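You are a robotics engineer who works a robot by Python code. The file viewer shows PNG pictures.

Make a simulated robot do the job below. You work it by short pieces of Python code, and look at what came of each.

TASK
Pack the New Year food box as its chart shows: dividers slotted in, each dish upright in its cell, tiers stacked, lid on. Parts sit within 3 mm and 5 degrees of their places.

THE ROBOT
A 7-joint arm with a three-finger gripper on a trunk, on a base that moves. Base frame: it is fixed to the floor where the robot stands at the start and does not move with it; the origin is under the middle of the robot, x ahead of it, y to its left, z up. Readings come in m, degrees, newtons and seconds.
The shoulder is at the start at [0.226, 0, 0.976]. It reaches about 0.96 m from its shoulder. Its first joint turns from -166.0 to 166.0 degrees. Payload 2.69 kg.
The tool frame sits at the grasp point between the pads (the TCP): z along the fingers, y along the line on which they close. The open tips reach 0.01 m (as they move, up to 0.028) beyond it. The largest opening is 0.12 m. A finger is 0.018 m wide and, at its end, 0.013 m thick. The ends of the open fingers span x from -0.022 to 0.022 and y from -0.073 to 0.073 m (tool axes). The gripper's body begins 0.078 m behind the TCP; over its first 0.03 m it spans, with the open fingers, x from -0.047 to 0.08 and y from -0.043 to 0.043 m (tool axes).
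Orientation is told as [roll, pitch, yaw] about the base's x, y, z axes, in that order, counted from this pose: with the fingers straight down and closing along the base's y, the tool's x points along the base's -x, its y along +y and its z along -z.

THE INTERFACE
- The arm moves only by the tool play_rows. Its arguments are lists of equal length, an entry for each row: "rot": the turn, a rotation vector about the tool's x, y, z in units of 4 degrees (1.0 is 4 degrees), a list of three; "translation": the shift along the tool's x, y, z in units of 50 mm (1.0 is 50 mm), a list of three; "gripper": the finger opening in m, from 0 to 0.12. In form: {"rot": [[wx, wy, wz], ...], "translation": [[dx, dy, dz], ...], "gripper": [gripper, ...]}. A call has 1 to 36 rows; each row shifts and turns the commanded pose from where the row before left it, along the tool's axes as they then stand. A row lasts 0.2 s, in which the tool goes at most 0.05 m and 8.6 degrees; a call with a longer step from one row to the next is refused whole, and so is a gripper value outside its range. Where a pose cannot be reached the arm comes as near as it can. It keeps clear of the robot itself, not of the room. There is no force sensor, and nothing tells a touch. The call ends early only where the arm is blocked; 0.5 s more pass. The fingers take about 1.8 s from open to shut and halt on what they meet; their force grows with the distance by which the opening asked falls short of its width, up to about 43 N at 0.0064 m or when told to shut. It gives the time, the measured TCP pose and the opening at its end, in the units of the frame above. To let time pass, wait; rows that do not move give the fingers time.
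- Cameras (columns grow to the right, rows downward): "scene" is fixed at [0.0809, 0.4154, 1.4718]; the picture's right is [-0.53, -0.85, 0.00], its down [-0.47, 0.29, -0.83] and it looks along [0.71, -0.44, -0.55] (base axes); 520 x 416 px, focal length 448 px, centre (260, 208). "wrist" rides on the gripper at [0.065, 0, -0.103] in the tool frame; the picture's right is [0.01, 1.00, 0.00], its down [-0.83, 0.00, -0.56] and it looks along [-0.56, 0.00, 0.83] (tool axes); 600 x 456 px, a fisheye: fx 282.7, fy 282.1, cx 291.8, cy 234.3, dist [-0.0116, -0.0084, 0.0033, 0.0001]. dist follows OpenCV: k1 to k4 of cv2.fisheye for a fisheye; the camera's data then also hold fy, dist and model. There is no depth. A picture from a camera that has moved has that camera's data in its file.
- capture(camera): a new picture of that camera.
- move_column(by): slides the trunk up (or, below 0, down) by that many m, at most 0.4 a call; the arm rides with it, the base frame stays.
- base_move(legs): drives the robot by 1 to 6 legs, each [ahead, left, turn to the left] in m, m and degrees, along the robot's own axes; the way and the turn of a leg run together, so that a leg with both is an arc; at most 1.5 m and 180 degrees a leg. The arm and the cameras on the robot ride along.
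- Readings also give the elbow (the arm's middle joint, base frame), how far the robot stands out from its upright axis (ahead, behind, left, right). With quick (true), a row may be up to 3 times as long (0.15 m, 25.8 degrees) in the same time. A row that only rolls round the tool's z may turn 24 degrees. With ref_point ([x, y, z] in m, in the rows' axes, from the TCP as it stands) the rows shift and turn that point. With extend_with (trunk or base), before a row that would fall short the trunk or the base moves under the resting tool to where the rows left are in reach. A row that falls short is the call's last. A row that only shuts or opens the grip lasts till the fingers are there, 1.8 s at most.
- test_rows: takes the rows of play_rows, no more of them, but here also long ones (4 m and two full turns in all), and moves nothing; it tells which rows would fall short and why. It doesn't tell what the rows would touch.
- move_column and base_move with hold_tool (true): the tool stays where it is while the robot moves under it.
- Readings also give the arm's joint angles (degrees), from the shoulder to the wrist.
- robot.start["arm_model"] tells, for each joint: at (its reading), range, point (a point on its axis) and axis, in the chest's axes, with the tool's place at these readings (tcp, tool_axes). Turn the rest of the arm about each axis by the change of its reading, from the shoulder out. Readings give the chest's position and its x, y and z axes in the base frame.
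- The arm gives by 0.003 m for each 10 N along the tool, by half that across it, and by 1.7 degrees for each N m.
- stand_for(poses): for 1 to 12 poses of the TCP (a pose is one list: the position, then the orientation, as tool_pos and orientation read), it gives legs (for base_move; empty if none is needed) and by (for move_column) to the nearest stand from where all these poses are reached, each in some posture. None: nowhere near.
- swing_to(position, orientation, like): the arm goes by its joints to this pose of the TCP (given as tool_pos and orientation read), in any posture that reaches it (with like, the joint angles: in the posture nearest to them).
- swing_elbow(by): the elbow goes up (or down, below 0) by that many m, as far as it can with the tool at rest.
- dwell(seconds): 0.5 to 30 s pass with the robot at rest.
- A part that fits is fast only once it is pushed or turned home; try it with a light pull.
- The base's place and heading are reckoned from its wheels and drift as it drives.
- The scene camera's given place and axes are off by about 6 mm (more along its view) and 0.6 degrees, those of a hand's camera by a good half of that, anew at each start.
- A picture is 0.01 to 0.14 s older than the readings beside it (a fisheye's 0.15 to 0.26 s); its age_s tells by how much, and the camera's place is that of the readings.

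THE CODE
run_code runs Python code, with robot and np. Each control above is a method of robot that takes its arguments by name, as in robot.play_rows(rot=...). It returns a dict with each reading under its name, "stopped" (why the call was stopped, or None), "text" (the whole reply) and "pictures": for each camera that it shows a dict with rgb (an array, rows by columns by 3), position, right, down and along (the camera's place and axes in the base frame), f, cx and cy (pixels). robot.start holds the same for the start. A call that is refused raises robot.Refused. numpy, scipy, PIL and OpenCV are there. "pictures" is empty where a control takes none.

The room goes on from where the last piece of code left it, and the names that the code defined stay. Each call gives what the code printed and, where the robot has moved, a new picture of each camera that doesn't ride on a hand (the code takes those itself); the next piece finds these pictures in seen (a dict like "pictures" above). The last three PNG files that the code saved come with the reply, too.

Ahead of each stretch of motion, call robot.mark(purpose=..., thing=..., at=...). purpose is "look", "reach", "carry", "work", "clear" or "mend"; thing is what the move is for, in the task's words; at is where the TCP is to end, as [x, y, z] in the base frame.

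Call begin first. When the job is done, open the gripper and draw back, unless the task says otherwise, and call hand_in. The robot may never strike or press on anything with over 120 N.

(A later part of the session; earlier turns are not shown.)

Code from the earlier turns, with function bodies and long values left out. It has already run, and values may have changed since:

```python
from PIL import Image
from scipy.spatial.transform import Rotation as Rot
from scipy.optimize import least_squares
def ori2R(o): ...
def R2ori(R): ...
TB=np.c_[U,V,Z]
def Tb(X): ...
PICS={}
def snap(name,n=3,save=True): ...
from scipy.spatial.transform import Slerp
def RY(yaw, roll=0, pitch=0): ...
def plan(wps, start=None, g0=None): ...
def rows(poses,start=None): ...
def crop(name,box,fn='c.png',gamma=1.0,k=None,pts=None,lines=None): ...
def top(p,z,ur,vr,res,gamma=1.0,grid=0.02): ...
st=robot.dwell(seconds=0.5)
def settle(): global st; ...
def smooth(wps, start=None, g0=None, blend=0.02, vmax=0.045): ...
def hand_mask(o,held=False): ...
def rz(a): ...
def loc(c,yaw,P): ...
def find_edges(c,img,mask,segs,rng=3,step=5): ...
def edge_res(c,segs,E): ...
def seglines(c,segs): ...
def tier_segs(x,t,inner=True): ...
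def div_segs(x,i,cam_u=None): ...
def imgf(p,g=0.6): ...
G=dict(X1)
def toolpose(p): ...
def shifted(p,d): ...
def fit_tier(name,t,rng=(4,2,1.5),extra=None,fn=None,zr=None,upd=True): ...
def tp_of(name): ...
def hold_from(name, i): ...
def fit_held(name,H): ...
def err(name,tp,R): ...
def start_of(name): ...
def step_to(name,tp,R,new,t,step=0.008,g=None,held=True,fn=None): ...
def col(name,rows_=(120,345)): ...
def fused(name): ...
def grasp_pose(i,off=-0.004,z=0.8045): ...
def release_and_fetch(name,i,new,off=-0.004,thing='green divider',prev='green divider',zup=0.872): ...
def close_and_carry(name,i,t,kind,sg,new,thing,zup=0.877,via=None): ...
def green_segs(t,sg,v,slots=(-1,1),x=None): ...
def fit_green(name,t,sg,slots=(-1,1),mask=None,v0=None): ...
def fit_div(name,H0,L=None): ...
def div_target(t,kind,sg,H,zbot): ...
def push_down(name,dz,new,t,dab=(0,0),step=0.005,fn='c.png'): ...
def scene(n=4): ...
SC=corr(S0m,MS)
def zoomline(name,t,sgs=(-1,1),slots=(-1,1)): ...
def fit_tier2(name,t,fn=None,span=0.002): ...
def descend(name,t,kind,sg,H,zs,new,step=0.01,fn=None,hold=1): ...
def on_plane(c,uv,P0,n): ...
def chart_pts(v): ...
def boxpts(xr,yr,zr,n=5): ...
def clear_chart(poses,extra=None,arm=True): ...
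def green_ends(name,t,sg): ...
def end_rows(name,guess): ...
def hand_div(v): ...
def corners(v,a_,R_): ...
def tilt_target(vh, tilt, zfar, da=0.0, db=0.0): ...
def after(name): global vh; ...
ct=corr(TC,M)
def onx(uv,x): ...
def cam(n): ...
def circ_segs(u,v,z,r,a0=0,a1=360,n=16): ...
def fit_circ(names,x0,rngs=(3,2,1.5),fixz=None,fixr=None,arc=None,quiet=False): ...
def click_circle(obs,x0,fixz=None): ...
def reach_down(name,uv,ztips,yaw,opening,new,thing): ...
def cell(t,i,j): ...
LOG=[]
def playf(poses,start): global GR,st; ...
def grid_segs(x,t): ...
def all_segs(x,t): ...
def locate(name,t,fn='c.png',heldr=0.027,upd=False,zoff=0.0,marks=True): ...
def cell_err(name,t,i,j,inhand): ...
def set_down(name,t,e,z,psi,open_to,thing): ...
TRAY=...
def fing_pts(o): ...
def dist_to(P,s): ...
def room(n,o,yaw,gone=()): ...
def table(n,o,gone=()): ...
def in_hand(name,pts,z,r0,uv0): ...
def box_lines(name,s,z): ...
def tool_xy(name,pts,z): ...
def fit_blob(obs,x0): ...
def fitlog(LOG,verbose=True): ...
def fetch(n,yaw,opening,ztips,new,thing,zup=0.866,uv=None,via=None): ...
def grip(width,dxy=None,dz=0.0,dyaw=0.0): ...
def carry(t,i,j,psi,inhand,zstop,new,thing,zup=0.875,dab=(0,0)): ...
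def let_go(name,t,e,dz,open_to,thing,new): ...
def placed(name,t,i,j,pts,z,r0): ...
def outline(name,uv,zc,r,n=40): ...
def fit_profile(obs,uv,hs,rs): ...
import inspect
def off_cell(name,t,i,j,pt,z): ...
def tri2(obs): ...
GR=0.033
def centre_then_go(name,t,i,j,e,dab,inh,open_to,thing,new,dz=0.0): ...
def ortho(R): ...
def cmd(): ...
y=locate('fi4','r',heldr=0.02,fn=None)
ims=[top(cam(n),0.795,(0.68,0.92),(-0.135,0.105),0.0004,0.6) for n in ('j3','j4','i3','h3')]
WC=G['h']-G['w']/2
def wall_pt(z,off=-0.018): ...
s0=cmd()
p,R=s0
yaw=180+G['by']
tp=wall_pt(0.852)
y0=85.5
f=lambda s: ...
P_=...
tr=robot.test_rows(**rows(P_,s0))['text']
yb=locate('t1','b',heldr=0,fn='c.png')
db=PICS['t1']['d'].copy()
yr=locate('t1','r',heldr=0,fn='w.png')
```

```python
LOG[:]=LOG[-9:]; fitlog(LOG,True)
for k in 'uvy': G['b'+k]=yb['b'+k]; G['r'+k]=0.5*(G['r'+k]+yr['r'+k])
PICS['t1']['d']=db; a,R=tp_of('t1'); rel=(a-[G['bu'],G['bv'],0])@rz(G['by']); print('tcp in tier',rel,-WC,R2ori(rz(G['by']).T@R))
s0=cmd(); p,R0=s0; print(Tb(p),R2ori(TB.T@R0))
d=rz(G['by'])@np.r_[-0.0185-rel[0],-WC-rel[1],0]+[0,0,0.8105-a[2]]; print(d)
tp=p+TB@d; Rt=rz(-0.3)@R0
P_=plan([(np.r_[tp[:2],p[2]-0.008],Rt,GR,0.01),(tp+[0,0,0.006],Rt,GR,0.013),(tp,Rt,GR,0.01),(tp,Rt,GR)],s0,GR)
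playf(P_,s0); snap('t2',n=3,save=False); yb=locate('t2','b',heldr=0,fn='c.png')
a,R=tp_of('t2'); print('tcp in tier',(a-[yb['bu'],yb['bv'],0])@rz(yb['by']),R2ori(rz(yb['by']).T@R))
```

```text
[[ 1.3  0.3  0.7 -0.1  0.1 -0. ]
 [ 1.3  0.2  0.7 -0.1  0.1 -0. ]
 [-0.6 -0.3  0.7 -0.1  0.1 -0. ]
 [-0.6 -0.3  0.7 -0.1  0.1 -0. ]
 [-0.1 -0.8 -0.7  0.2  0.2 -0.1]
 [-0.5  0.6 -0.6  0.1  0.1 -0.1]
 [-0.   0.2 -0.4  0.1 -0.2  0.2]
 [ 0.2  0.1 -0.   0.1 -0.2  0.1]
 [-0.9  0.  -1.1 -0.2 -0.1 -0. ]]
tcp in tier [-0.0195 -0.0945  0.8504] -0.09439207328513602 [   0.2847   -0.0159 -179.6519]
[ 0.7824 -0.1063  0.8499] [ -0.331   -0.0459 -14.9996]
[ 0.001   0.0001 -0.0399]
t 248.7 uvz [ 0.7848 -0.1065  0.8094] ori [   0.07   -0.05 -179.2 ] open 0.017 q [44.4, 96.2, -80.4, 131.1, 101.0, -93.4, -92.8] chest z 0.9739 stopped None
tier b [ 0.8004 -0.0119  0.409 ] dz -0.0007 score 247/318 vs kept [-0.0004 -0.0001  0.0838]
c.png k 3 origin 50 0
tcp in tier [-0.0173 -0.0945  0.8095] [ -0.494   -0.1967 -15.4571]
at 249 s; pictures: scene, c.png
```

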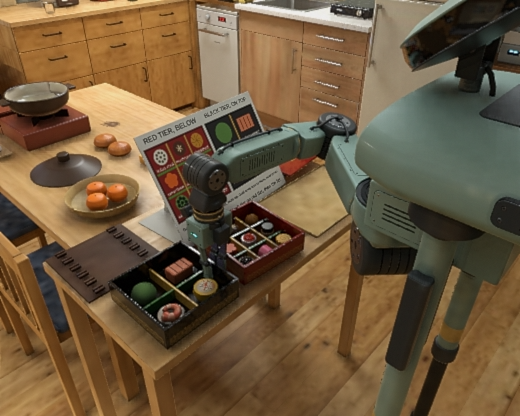

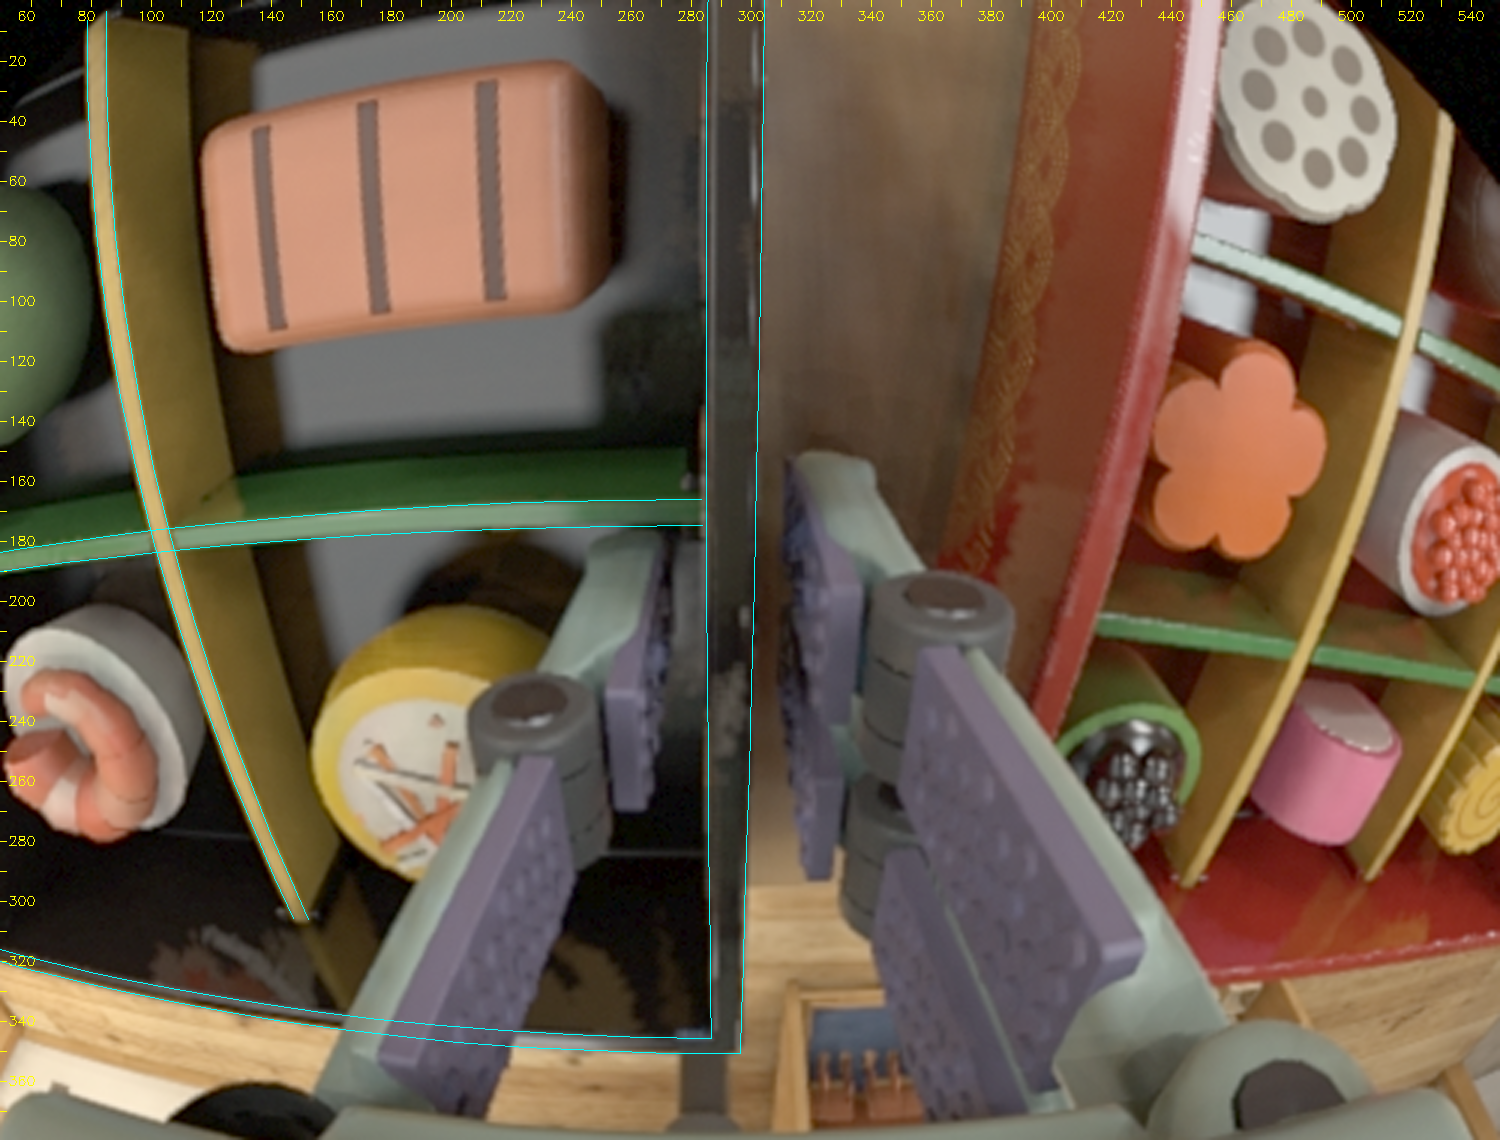

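```python
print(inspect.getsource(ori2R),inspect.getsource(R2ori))
R0=np.diag([-1.,1,-1])
LOG[-1]['obs']=[(np.array(st['tool_pos']),ori2R(st['orientation']))]
fitlog(LOG,True); print(Tb(cmd()[0]),R2ori(TB.T@cmd()[1]))
a,R=tp_of('t2'); print('tcp in tier',(a-[yb['bu'],yb['bv'],0])@rz(yb['by']),R2ori(rz(yb['by']).T@R))
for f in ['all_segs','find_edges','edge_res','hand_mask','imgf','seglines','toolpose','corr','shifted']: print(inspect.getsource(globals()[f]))
```

```text
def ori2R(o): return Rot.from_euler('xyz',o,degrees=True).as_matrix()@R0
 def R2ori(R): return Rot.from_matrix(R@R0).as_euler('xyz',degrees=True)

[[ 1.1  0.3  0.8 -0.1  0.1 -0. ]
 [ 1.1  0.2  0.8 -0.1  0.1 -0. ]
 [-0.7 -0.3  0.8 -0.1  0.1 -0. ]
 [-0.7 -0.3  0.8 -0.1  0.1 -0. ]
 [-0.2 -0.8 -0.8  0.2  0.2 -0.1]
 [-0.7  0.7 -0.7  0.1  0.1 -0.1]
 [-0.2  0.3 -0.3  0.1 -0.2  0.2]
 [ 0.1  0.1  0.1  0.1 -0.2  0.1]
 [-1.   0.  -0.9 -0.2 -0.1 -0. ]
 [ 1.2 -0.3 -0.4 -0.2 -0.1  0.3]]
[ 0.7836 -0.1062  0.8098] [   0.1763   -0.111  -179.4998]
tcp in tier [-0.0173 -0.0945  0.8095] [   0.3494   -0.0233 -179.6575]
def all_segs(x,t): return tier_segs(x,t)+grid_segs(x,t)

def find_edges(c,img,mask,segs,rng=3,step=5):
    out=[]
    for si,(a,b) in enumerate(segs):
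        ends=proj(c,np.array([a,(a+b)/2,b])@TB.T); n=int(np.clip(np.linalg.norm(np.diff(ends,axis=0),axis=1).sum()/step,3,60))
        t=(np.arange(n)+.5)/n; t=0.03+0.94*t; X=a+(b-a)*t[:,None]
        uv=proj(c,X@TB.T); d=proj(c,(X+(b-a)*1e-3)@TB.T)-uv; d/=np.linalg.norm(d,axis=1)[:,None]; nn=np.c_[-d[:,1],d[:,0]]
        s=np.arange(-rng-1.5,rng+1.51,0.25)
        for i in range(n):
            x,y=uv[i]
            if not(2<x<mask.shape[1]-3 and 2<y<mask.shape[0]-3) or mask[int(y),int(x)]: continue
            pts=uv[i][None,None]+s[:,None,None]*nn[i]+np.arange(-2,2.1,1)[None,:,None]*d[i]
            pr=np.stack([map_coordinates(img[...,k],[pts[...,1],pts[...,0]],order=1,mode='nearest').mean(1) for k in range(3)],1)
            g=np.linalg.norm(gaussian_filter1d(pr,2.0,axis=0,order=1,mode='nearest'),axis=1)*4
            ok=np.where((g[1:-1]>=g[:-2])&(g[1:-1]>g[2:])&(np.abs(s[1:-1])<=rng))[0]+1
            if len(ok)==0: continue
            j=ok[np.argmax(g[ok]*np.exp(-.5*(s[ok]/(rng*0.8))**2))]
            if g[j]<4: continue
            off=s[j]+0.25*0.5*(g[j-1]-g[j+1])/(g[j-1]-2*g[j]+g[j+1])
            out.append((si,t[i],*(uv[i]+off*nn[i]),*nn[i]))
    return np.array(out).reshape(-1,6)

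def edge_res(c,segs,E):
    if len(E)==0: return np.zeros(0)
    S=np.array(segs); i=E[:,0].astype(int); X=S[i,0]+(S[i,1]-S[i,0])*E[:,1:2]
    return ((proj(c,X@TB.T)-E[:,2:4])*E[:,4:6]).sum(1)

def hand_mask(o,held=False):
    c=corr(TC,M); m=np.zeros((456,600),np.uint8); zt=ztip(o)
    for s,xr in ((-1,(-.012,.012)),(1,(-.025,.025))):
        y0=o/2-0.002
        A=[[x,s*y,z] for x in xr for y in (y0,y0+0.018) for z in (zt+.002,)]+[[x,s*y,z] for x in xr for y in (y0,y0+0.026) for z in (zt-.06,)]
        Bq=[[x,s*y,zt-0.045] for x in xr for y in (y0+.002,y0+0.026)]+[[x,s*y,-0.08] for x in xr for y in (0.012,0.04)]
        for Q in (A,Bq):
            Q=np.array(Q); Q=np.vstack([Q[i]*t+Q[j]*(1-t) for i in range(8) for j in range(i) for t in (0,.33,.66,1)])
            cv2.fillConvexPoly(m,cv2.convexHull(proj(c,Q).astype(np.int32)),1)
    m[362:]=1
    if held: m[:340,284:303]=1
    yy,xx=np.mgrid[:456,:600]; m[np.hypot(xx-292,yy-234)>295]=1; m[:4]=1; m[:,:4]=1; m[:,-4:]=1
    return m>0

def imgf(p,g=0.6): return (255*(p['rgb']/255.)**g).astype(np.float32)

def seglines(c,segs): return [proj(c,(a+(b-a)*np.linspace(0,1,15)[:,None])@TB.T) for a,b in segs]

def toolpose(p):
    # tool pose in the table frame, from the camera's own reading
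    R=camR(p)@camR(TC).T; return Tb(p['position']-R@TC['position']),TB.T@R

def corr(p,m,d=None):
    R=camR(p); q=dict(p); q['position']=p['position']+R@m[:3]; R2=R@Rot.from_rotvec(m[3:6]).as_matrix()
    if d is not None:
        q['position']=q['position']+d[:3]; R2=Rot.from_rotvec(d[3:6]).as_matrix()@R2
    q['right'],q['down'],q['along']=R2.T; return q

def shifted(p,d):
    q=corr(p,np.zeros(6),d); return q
at 249 s; pictures: none, as the robot has not moved
```

```python
X0=dict(G); X0['bu']=X0['bv']=X0['by']=0.0
SEGB=np.array([(a_-[0,0,G['zr']],b_-[0,0,G['zr']]) for a_,b_ in all_segs(X0,'b')])   # origin: centre of the rim
def fit_held(name,RH,pH,fn='c.png',starts=((0,0),),segs=None,g=0.5):
    segs=SEGB if segs is None else segs
    p=PICS[name]; img=imgf(p,g); mask=hand_mask(p['open']); piv=np.array([0,0,0.01]); best=None
    def pose(v): Q=Rot.from_rotvec(v[3:]).as_matrix(); return Q@RH,Q@(pH-piv)+piv+v[:3]
    def S(v): R_,t_=pose(v); return (segs@R_.T+t_)@TB
    for a0,b0 in starts:
        v=np.r_[0,0,0,np.radians(a0),np.radians(b0),0]
        for r_ in (4,3,2,1.5):
            E=find_edges(ct,img,mask,S(v),rng=r_,step=6)
            def f(v):
                r=edge_res(ct,S(v),E)/0.7
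                return np.r_[np.sign(r)*np.sqrt(2*np.log1p(r*r/2))*0.6,v[:3]/0.002,np.degrees(v[3:])/5]
            v=least_squares(f,v,x_scale=[.001]*3+[.005]*3,max_nfev=12).x
        r=edge_res(ct,S(v),E); s_=np.exp(-r**2/0.8).sum()
        if best is None or s_>best[0]: best=(s_,v,len(r))
    v=best[1]; print('held: shift mm',(v[:3]*1e3).round(1),'turn deg',np.degrees(v[3:]).round(2),'score %d/%d'%(best[0],best[2]))
    if fn: crop(name,(0,0,500,380),fn,0.6,k=3,lines=seglines(ct,S(v)))
    return pose(v)
a,R=tp_of('t2'); RH0=R.T@rz(yb['by']); pH0=R.T@(np.r_[yb['bu'],yb['bv'],G['zr']]-a); print(pH0)
s0=cmd(); p,R=s0
playf([(p,R,0.0),(p,R,0.0)],s0)
snap('t3',n=2,save=False); RH1,pH1=fit_held('t3',RH0,pH0,fn=None)
s0=(p,R); robot.mark(purpose='carry',thing='black tier',at=(p+[0,0,0.022]).tolist())
playf([(p+[0,0,z],R,0.0) for z in (0.002,0.006,0.011,0.016,0.020,0.022)],s0); settle()
snap('t4',n=3,save=False); RH2,pH2=fit_held('t4',RH1,pH1,starts=[(a_,0) for a_ in (0,-1.5,1.5,-3,3,-5,5)])
crop(scene(4),(95,185,315,355),'s.png',0.7,k=6)
```

```text
[ 0.0179 -0.0943 -0.0095]
t 249.9 uvz [ 0.7849 -0.1066  0.8095] ori [   0.4    0.  -179.3] open 0.0059 q [44.4, 96.2, -80.4, 131.1, 101.0, -93.4, -92.8] chest z 0.9739 stopped None
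held: shift mm [-0.1 -0.4  0.7] turn deg [-0.01 -0.02 -0.25] score 251/303
t 251.6 uvz [ 0.7844 -0.1062  0.8321] ori [   0.6    0.  -179.3] open 0.0059 q [44.1, 97.5, -77.1, 130.2, 104.2, -95.5, -92.8] chest z 0.9739 stopped None
t 252.1 uvz [ 0.7831 -0.1051  0.8315] ori [   0.2   -0.2 -179.4] open 0.0059 q [44.4, 97.2, -77.1, 130.3, 104.0, -95.2, -92.9] chest z 0.9739 stopped None
held: shift mm [-0.4 -0.1  0.1] turn deg [-1.47  0.32  0.21] score 239/309
c.png k 3 origin 0 0
s.png k 6 origin 95 185
at 252 s; pictures: scene, c.png, s.png
```

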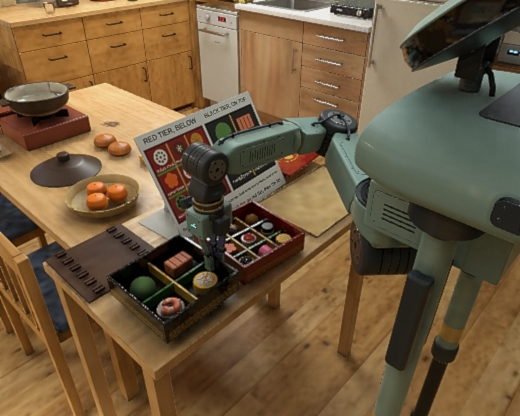

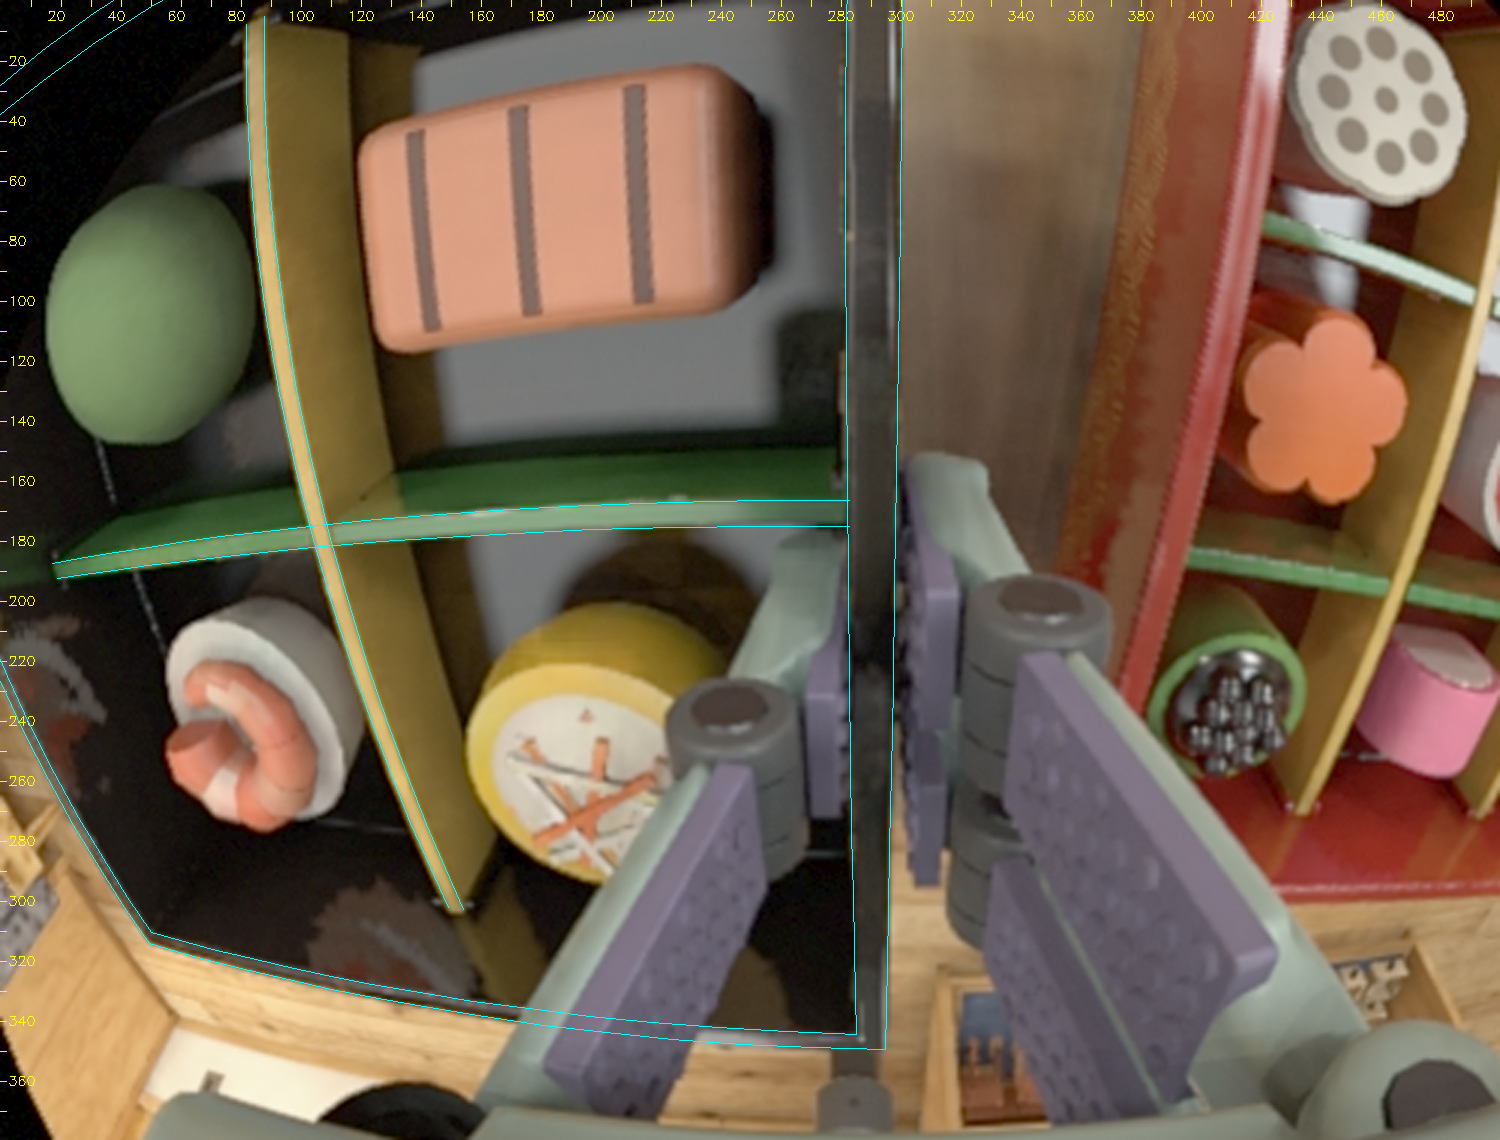

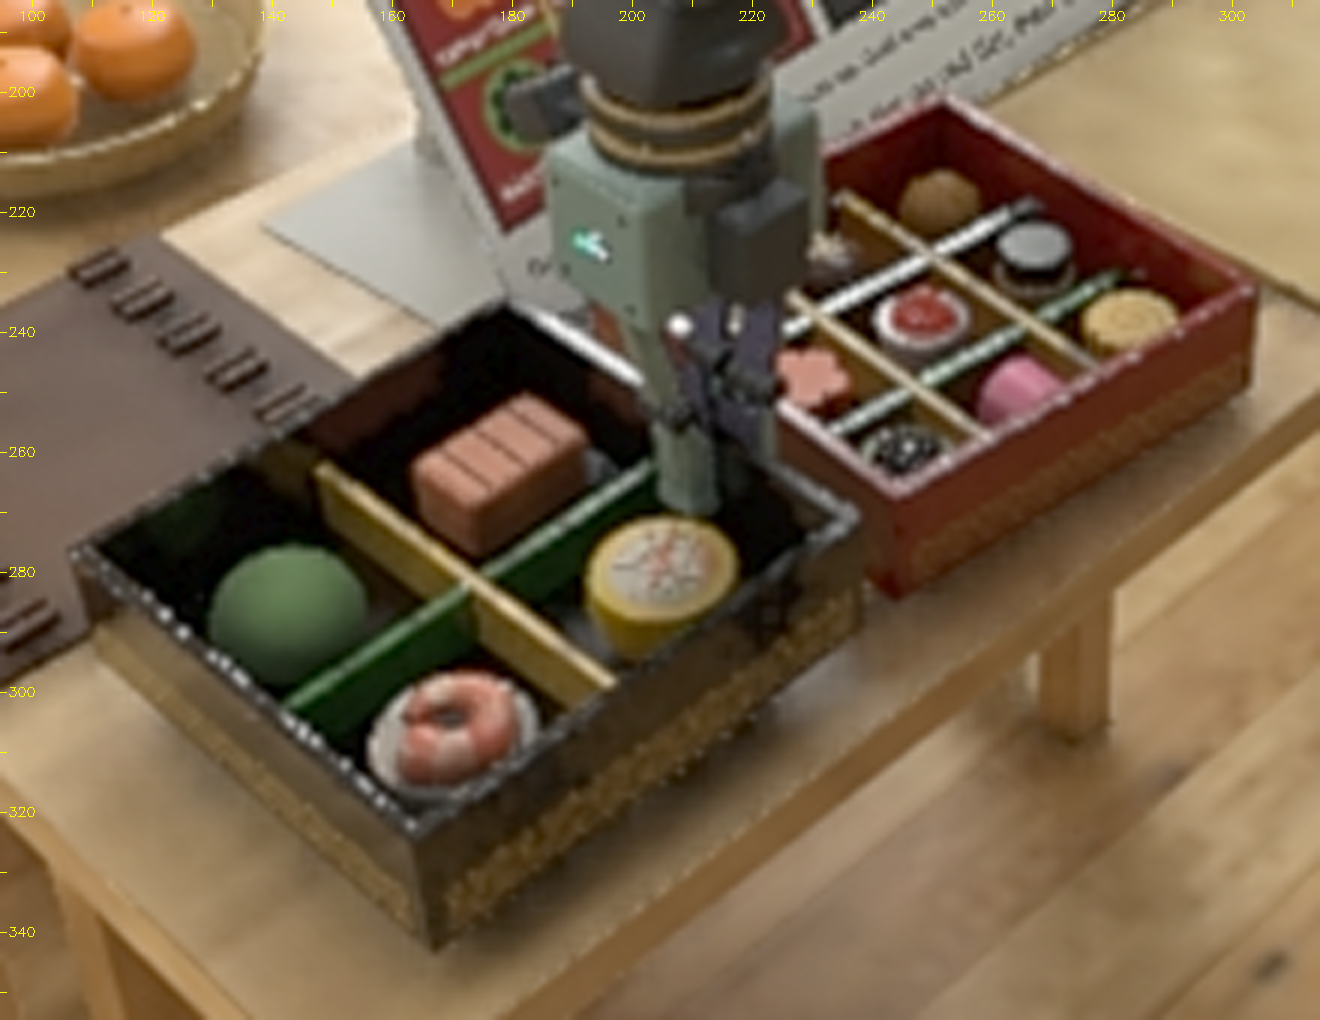

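```python
yr=locate('t4','r',heldr=0,fn=None); a,R=tp_of('t4'); s0=cmd(); pc,Rc=s0
def rv(R): return np.degrees(Rot.from_matrix(R).as_rotvec()).round(2)
print('tier now',a+R@pH2,rv(R@RH2),'hand minus aim',((a-Tb(pc))*1e3).round(1),rv(R@(TB.T@Rc).T))
for k in 'uvy': G['r'+k]=0.6*G['r'+k]+0.4*yr['r'+k]
def hand_for(c,Rt,RH,pH):   # table-frame pose of the held thing -> base-frame pose of the tool
    R=Rt@RH.T; return TB@(c-R@pH),TB@R
SAG=R@(TB.T@Rc).T; SAG=Rot.from_rotvec(Rot.from_matrix(SAG).as_rotvec()*[1,1,0]).as_matrix()
cT=loc((G['ru'],G['rv']),G['ry'],[0,0.04,0]); cT[2]=0.892
tp,Rt=hand_for(cT,rz(G['ry']),RH2,pH2); Rt=TB@SAG.T@TB.T@Rt; print(Tb(tp),R2ori(TB.T@Rt))
def ease(wps,start,n,blend=0.02):
    Ps=np.array([start[0]]+[w[0] for w in wps]); Rs=[start[1]]+[w[1] for w in wps]
    L=np.r_[0,np.cumsum(np.linalg.norm(np.diff(Ps,axis=0),axis=1))]; sl=Slerp(L,Rot.from_matrix(Rs)); out=[]
    for i in range(1,n+1):
        x=min(L[-1],L[-1]*(1-np.cos(np.pi*i/n))/2); b=min(blend,x,L[-1]-x); xs=np.linspace(x-b,x+b,9)
        out.append((np.array([np.interp(xs,L,Ps[:,j]).mean() for j in range(3)]),sl(x).as_matrix(),GR))
    return out
Rl=rz(G['by']-G['ry'])@Rt
P_=ease([(np.r_[pc[:2],tp[2]+0.006],Rl),(np.r_[pc[:2]*0.3+tp[:2]*0.7,tp[2]+0.006],Rt),(tp,Rt)],s0,15,blend=0.012)
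corn=np.array([[i*G['h'],j*G['h'],z] for i in np.linspace(-1,1,9) for j in np.linspace(-1,1,9) for z in (0,-0.059)])@RH2.T+pH2
clear_chart(P_,extra=corn)
for p_,R_,g_ in P_:
    Q=Tb(corn@R_.T+p_); Lr=(Q-[G['ru'],G['rv'],0])@rz(G['ry']); ins=(abs(Lr[:,0])<G['h']+0.012)&(abs(Lr[:,1])<G['h']+0.012)
    print(Tb(p_).round(3),'lowest over red %.3f'%(Q[ins,2].min()-G['zr']) if ins.any() else '')
print(robot.test_rows(**rows(P_,s0))['text'])
```

```text
tier r [ 0.8095 -0.2454 -4.6664] dz 0.0008 score 264/313 vs kept [-0.0002  0.0009  0.0231]
tier now [ 0.7987 -0.0101  0.8387] [-1.29 -0.06  0.48] hand minus aim [-1.1  0.5  0.9] [0.05 0.18 0.27]
[ 0.7883 -0.2996  0.8838] [ -1.0983  -0.1376 175.6208]
chart gap: hand 0.036 arm axis 0.269
[ 0.784 -0.106  0.834] 
[ 0.784 -0.106  0.843] 
[ 0.784 -0.106  0.856] 
[ 0.784 -0.106  0.873] 
[ 0.784 -0.112  0.888] 
[ 0.784 -0.135  0.89 ] lowest over red 0.020
[ 0.785 -0.161  0.89 ] lowest over red 0.020
[ 0.786 -0.187  0.89 ] lowest over red 0.020
[ 0.786 -0.213  0.89 ] lowest over red 0.020
[ 0.787 -0.237  0.89 ] lowest over red 0.020
[ 0.787 -0.258  0.888] lowest over red 0.019
[ 0.788 -0.276  0.886] lowest over red 0.017
[ 0.788 -0.289  0.885] lowest over red 0.015
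[ 0.788 -0.297  0.884] lowest over red 0.015
[ 0.788 -0.3    0.884] lowest over red 0.014
every row is in reach
at 252 s; pictures: scene
```

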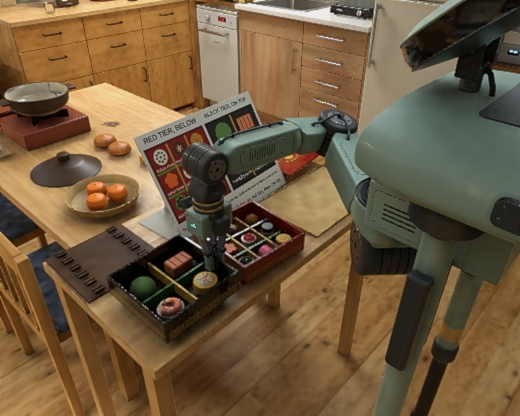

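```python
fin=hand_for(np.r_[G['ru'],G['rv'],0.870],rz(G['ry']),RH2,pH2)[0]
robot.mark(purpose='carry',thing='black tier',at=fin.tolist())
playf(P_,s0); settle(); snap('t5',n=3,save=False)
RH3,pH3=fit_held('t5',RH2,pH2,fn=None)
Image.fromarray((255*(PICS['t5']['rgb']/255.)**0.7).astype(np.uint8)).resize((1500,1140),Image.BICUBIC).save('w.png')
S5=scene(8); crop(S5,(150,150,330,310),'s.png',0.7,k=7)
```

```text
t 255.5 uvz [ 0.7891 -0.3005  0.8828] ori [ -1.1  -0.2 175.7] open 0.0059 q [78.7, 101.2, -70.4, 130.1, 111.9, -96.4, -120.7] chest z 0.979 stopped None
t 256.0 uvz [ 0.7891 -0.3006  0.8826] ori [ -1.1  -0.2 175.8] open 0.0059 q [78.7, 101.1, -70.4, 130.1, 111.9, -96.5, -120.7] chest z 0.9791 stopped None
held: shift mm [-0.1 -0.6  0.6] turn deg [-0.03 -0.26 -0.07] score 253/305
s.png k 7 origin 150 150
at 256 s; pictures: scene, w.png, s.png
```

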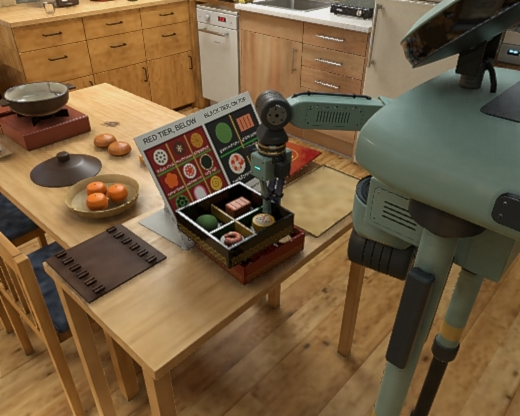

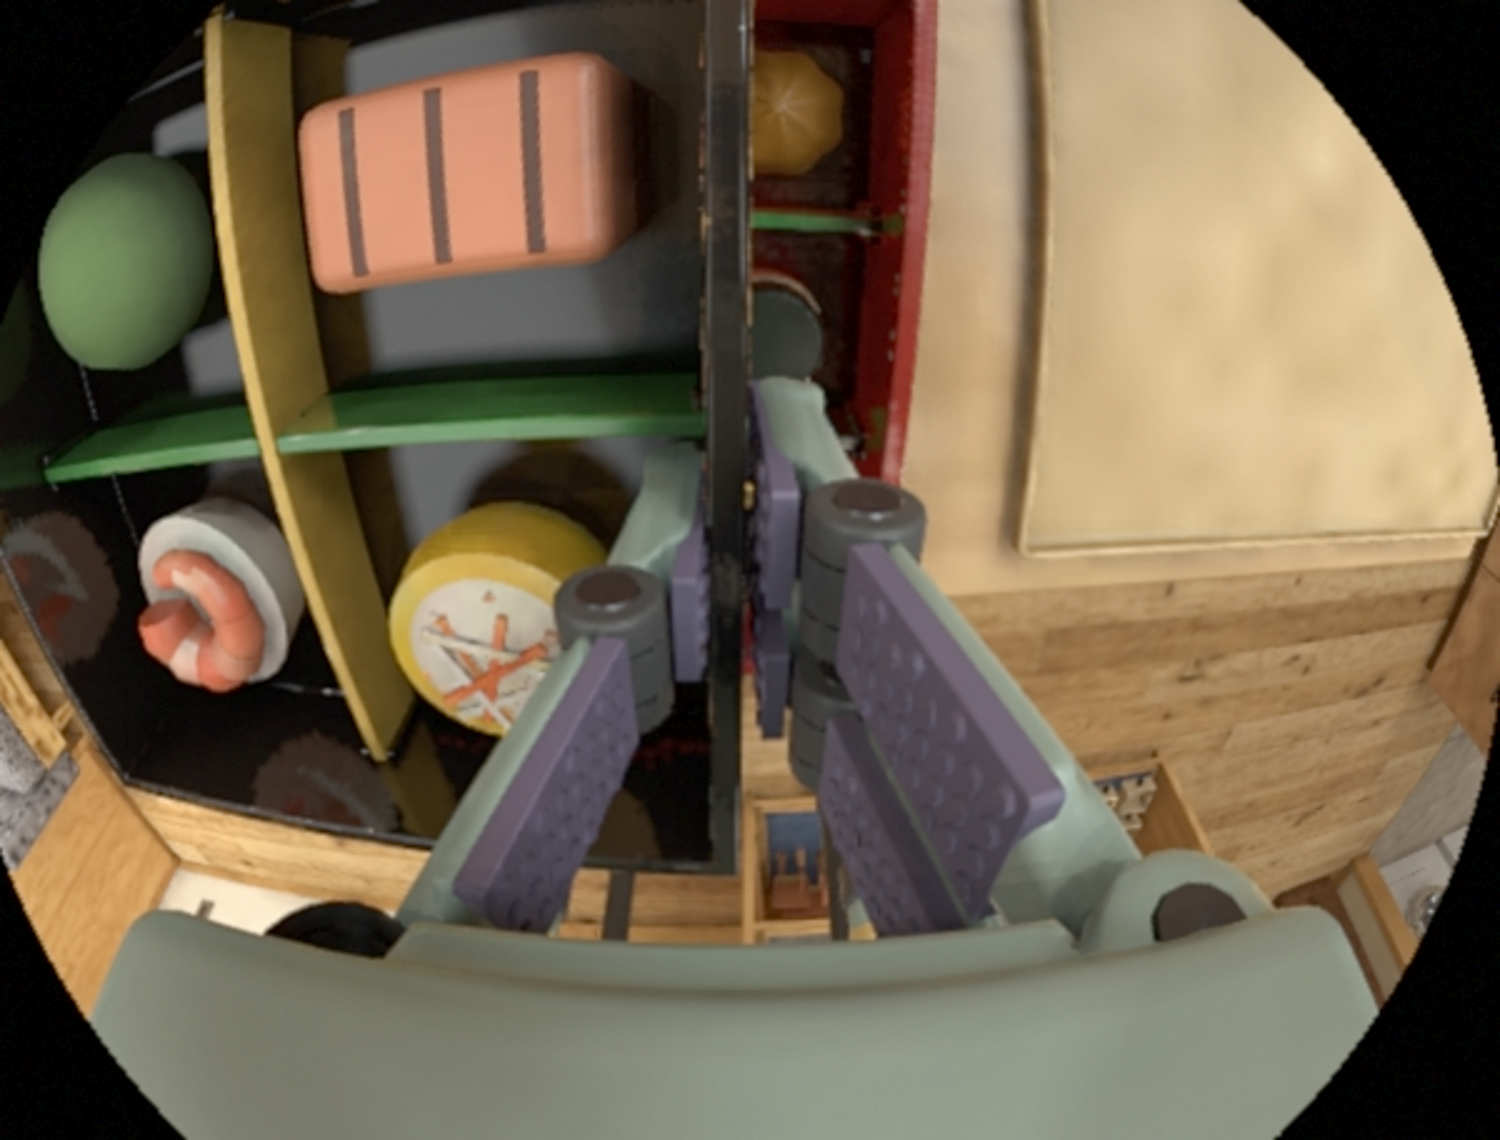

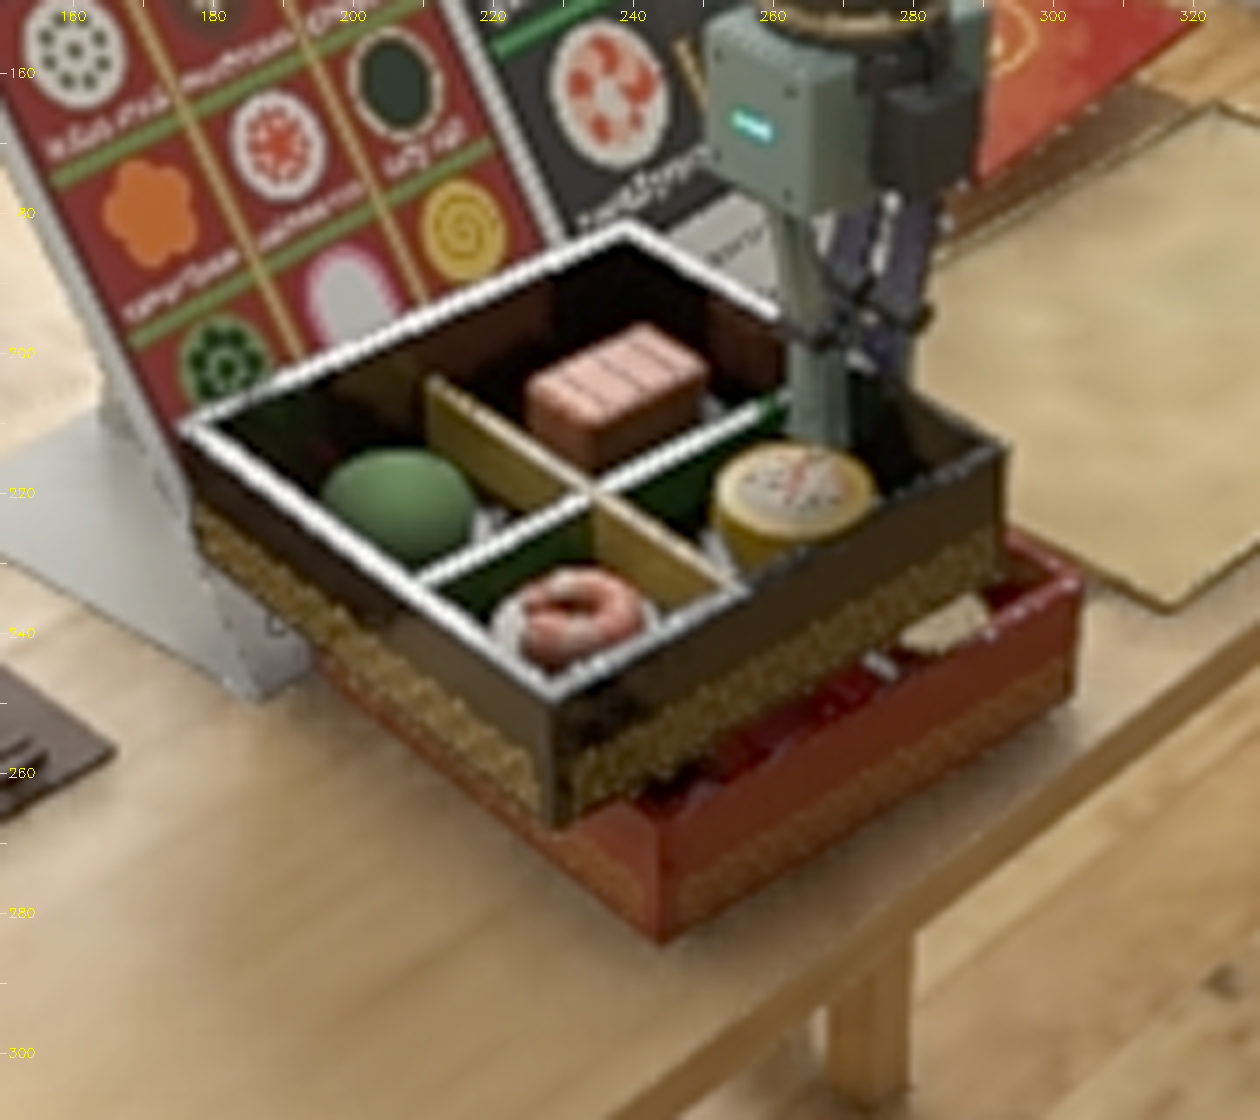

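```python
_hm=hand_mask
def hand_mask(o,held=False):
    m=_hm(o,held).copy()
    if MASKL: m[:,:MASKL]=True
    return m
MASKL=304
yr=locate('t5','r',heldr=0,fn='c.png'); MASKL=0
a,R=tp_of('t5')
for RH,pH in ((RH2,pH2),(RH3,pH3)):
    cB=a+R@pH; print('black in red frame',((cB-[yr['ru'],yr['rv'],0])@rz(yr['ry'])).round(4),rv(rz(yr['ry']).T@R@RH))
print(type(SC),SC.keys() if isinstance(SC,dict) else SC)
def box_segs(c,Rm,h,H,w=0.0055):
    K=lambda s,z:np.array([[-s,-s,z],[-s,s,z],[s,s,z],[s,-s,z]])@Rm.T+c   # near-right, near-left, far-left, far-right
    O,I,Bt=K(h,0),K(h-w,0),K(h,-H)
    return dict(rim=[(O[i],O[(i+1)%4]) for i in range(4)],inner=[(I[i],I[(i+1)%4]) for i in range(4)],bot=[(Bt[0],Bt[1]),(Bt[1],Bt[2])],vert=[(O[i],Bt[i]) for i in range(3)])
sb=box_segs(cB,R@RH3,G['h'],0.0515); sr=box_segs(np.r_[yr['ru'],yr['rv'],G['zr']],rz(yr['ry']),G['h'],0.0515)
crop(S5,(170,170,310,295),'s.png',0.7,k=9,lines=seglines(SC,sum(sb.values(),[])+sr['rim'][:1]+sr['bot']+sr['vert'][:2]))
```

```text
tier r [ 0.8091 -0.2475 -4.8828] dz 0.0001 score 49/55 vs kept [-0.0005 -0.0016 -0.2025]
c.png k 3 origin 50 0
black in red frame [0.0002 0.0411 0.8923] [-0.16 -0.21  0.34]
black in red frame [0.     0.0418 0.8916] [-0.19  0.05  0.41]
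<class 'dict'> dict_keys(['position', 'right', 'down', 'along', 'f', 'cx', 'cy', 'age_s', 'rgb'])
s.png k 9 origin 170 170
at 256 s; pictures: c.png, s.png
```

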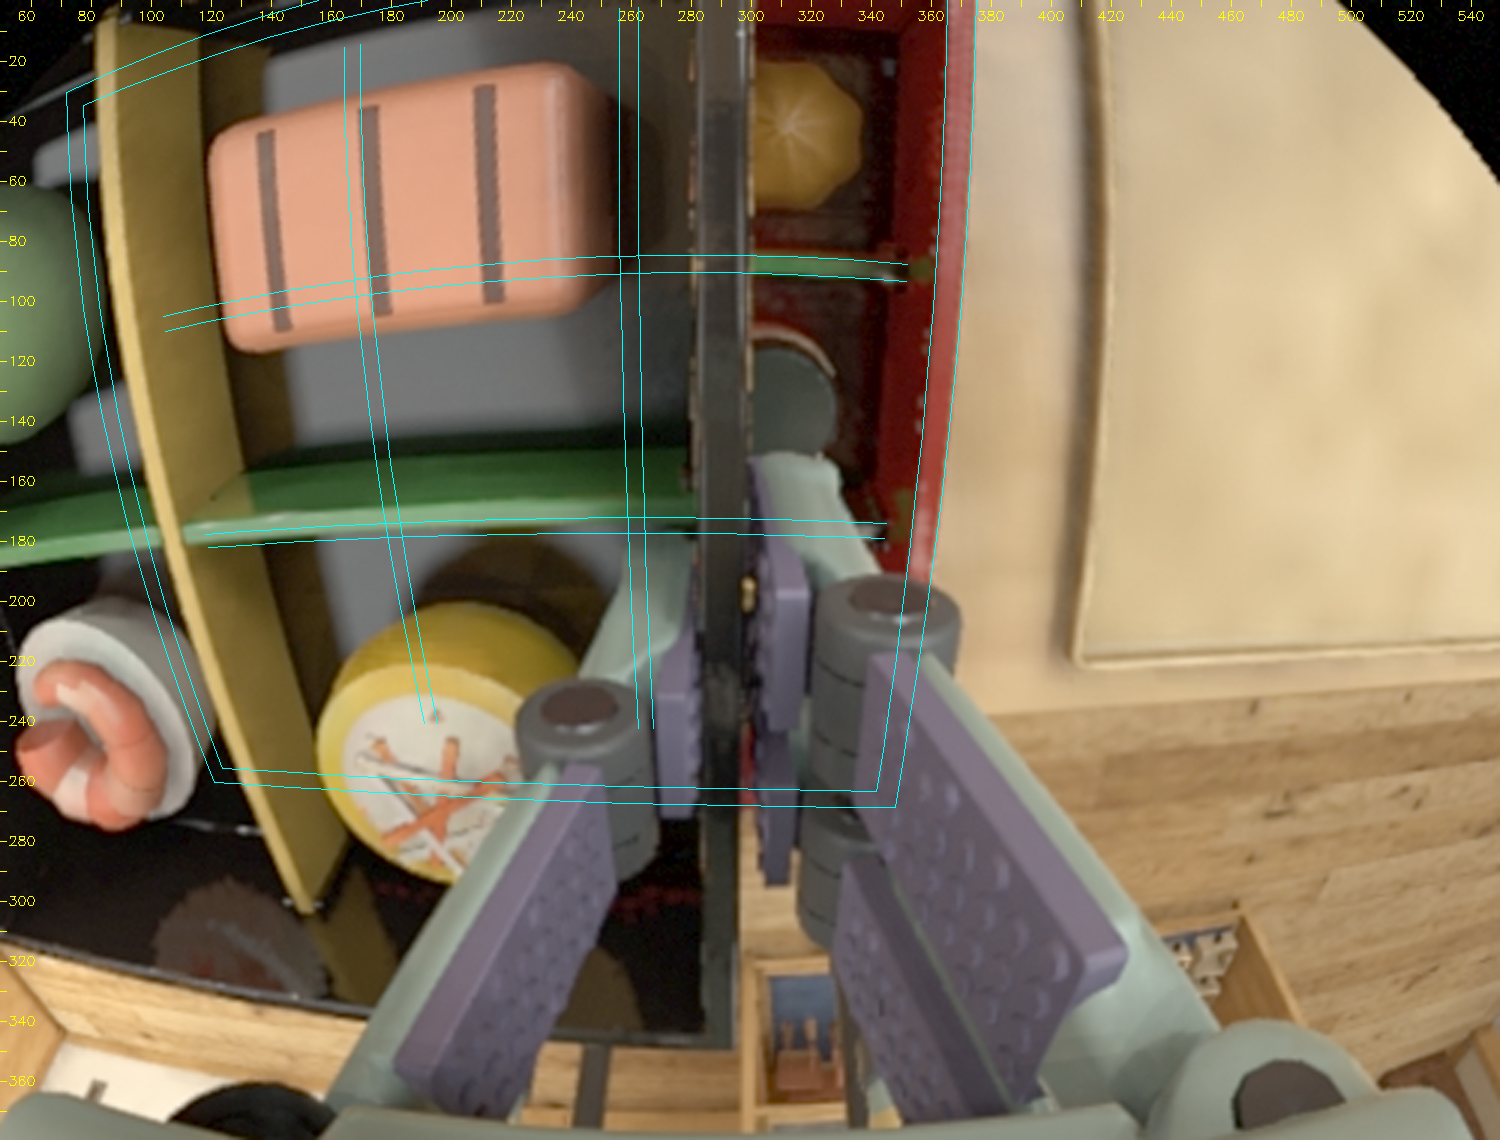

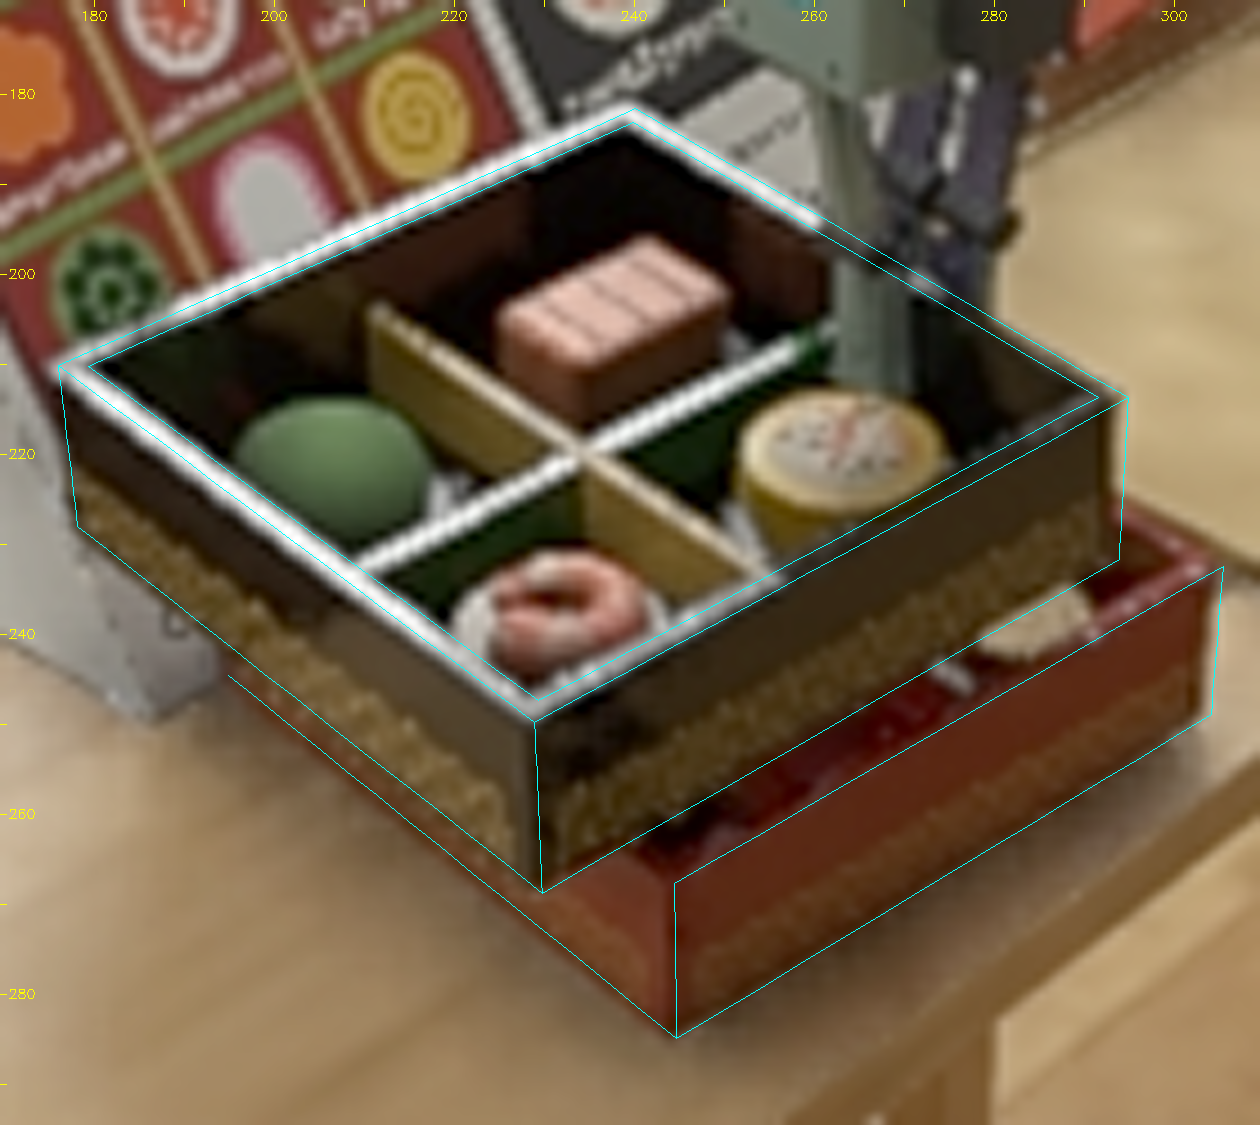

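```python
RH,pH=ortho(RH2+RH3),(pH2+pH3)/2
def move_held(dc,dR,pH,s0):   # shift the held thing's centre by dc (table frame) and turn it by dR about that centre
    p,R=s0; c=p+R@pH; Rn=TB@dR@TB.T@R; return c+TB@dc-Rn@pH,Rn
s0=cmd(); dc=rz(-4.75)@np.r_[-0.0001,-0.0414,0]; dR=Rot.from_rotvec(np.radians([0.15,0.08,-0.25])).as_matrix()
pa,Ra=move_held(dc*0.85+[0,0,-0.006],dR,pH,s0); pb,Rb=move_held(dc+[0,0,-0.0115],dR,pH,s0)
P_=ease([(pa,Ra),(pb,Rb)],s0,6,blend=0.006)
playf(P_,s0); settle(); snap('t6',n=3,save=False)
RH4,pH4=fit_held('t6',RH,pH,fn=None); a,R=tp_of('t6'); cB=a+R@pH4
print('black in red frame (by pose)',((cB-[G['ru'],G['rv'],0])@rz(G['ry'])).round(4),rv(rz(G['ry']).T@R@RH4))
S6=scene(10); crop(S6,(180,165,315,295),'s.png',0.7,k=9); crop('t6',(230,0,360,330),'w.png',0.6,k=4)
```

```text
t 257.7 uvz [ 0.7852 -0.3403  0.8713] ori [ -1.2   0.  175.3] open 0.0059 q [84.6, 98.0, -71.6, 130.1, 109.0, -97.6, -126.8] chest z 0.9804 stopped None
t 258.2 uvz [ 0.7852 -0.3404  0.8715] ori [ -1.2   0.  175.3] open 0.0059 q [84.6, 98.0, -71.6, 130.1, 109.0, -97.6, -126.8] chest z 0.9804 stopped None
held: shift mm [-0.1 -0.  -0.1] turn deg [-0.05  0.03  0.05] score 238/309
black in red frame (by pose) [ 0.0003 -0.0002  0.8782] [ 0.02 -0.23 -0.24]
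s.png k 9 origin 180 165
w.png k 4 origin 230 0
at 258 s; pictures: scene, s.png, w.png
```

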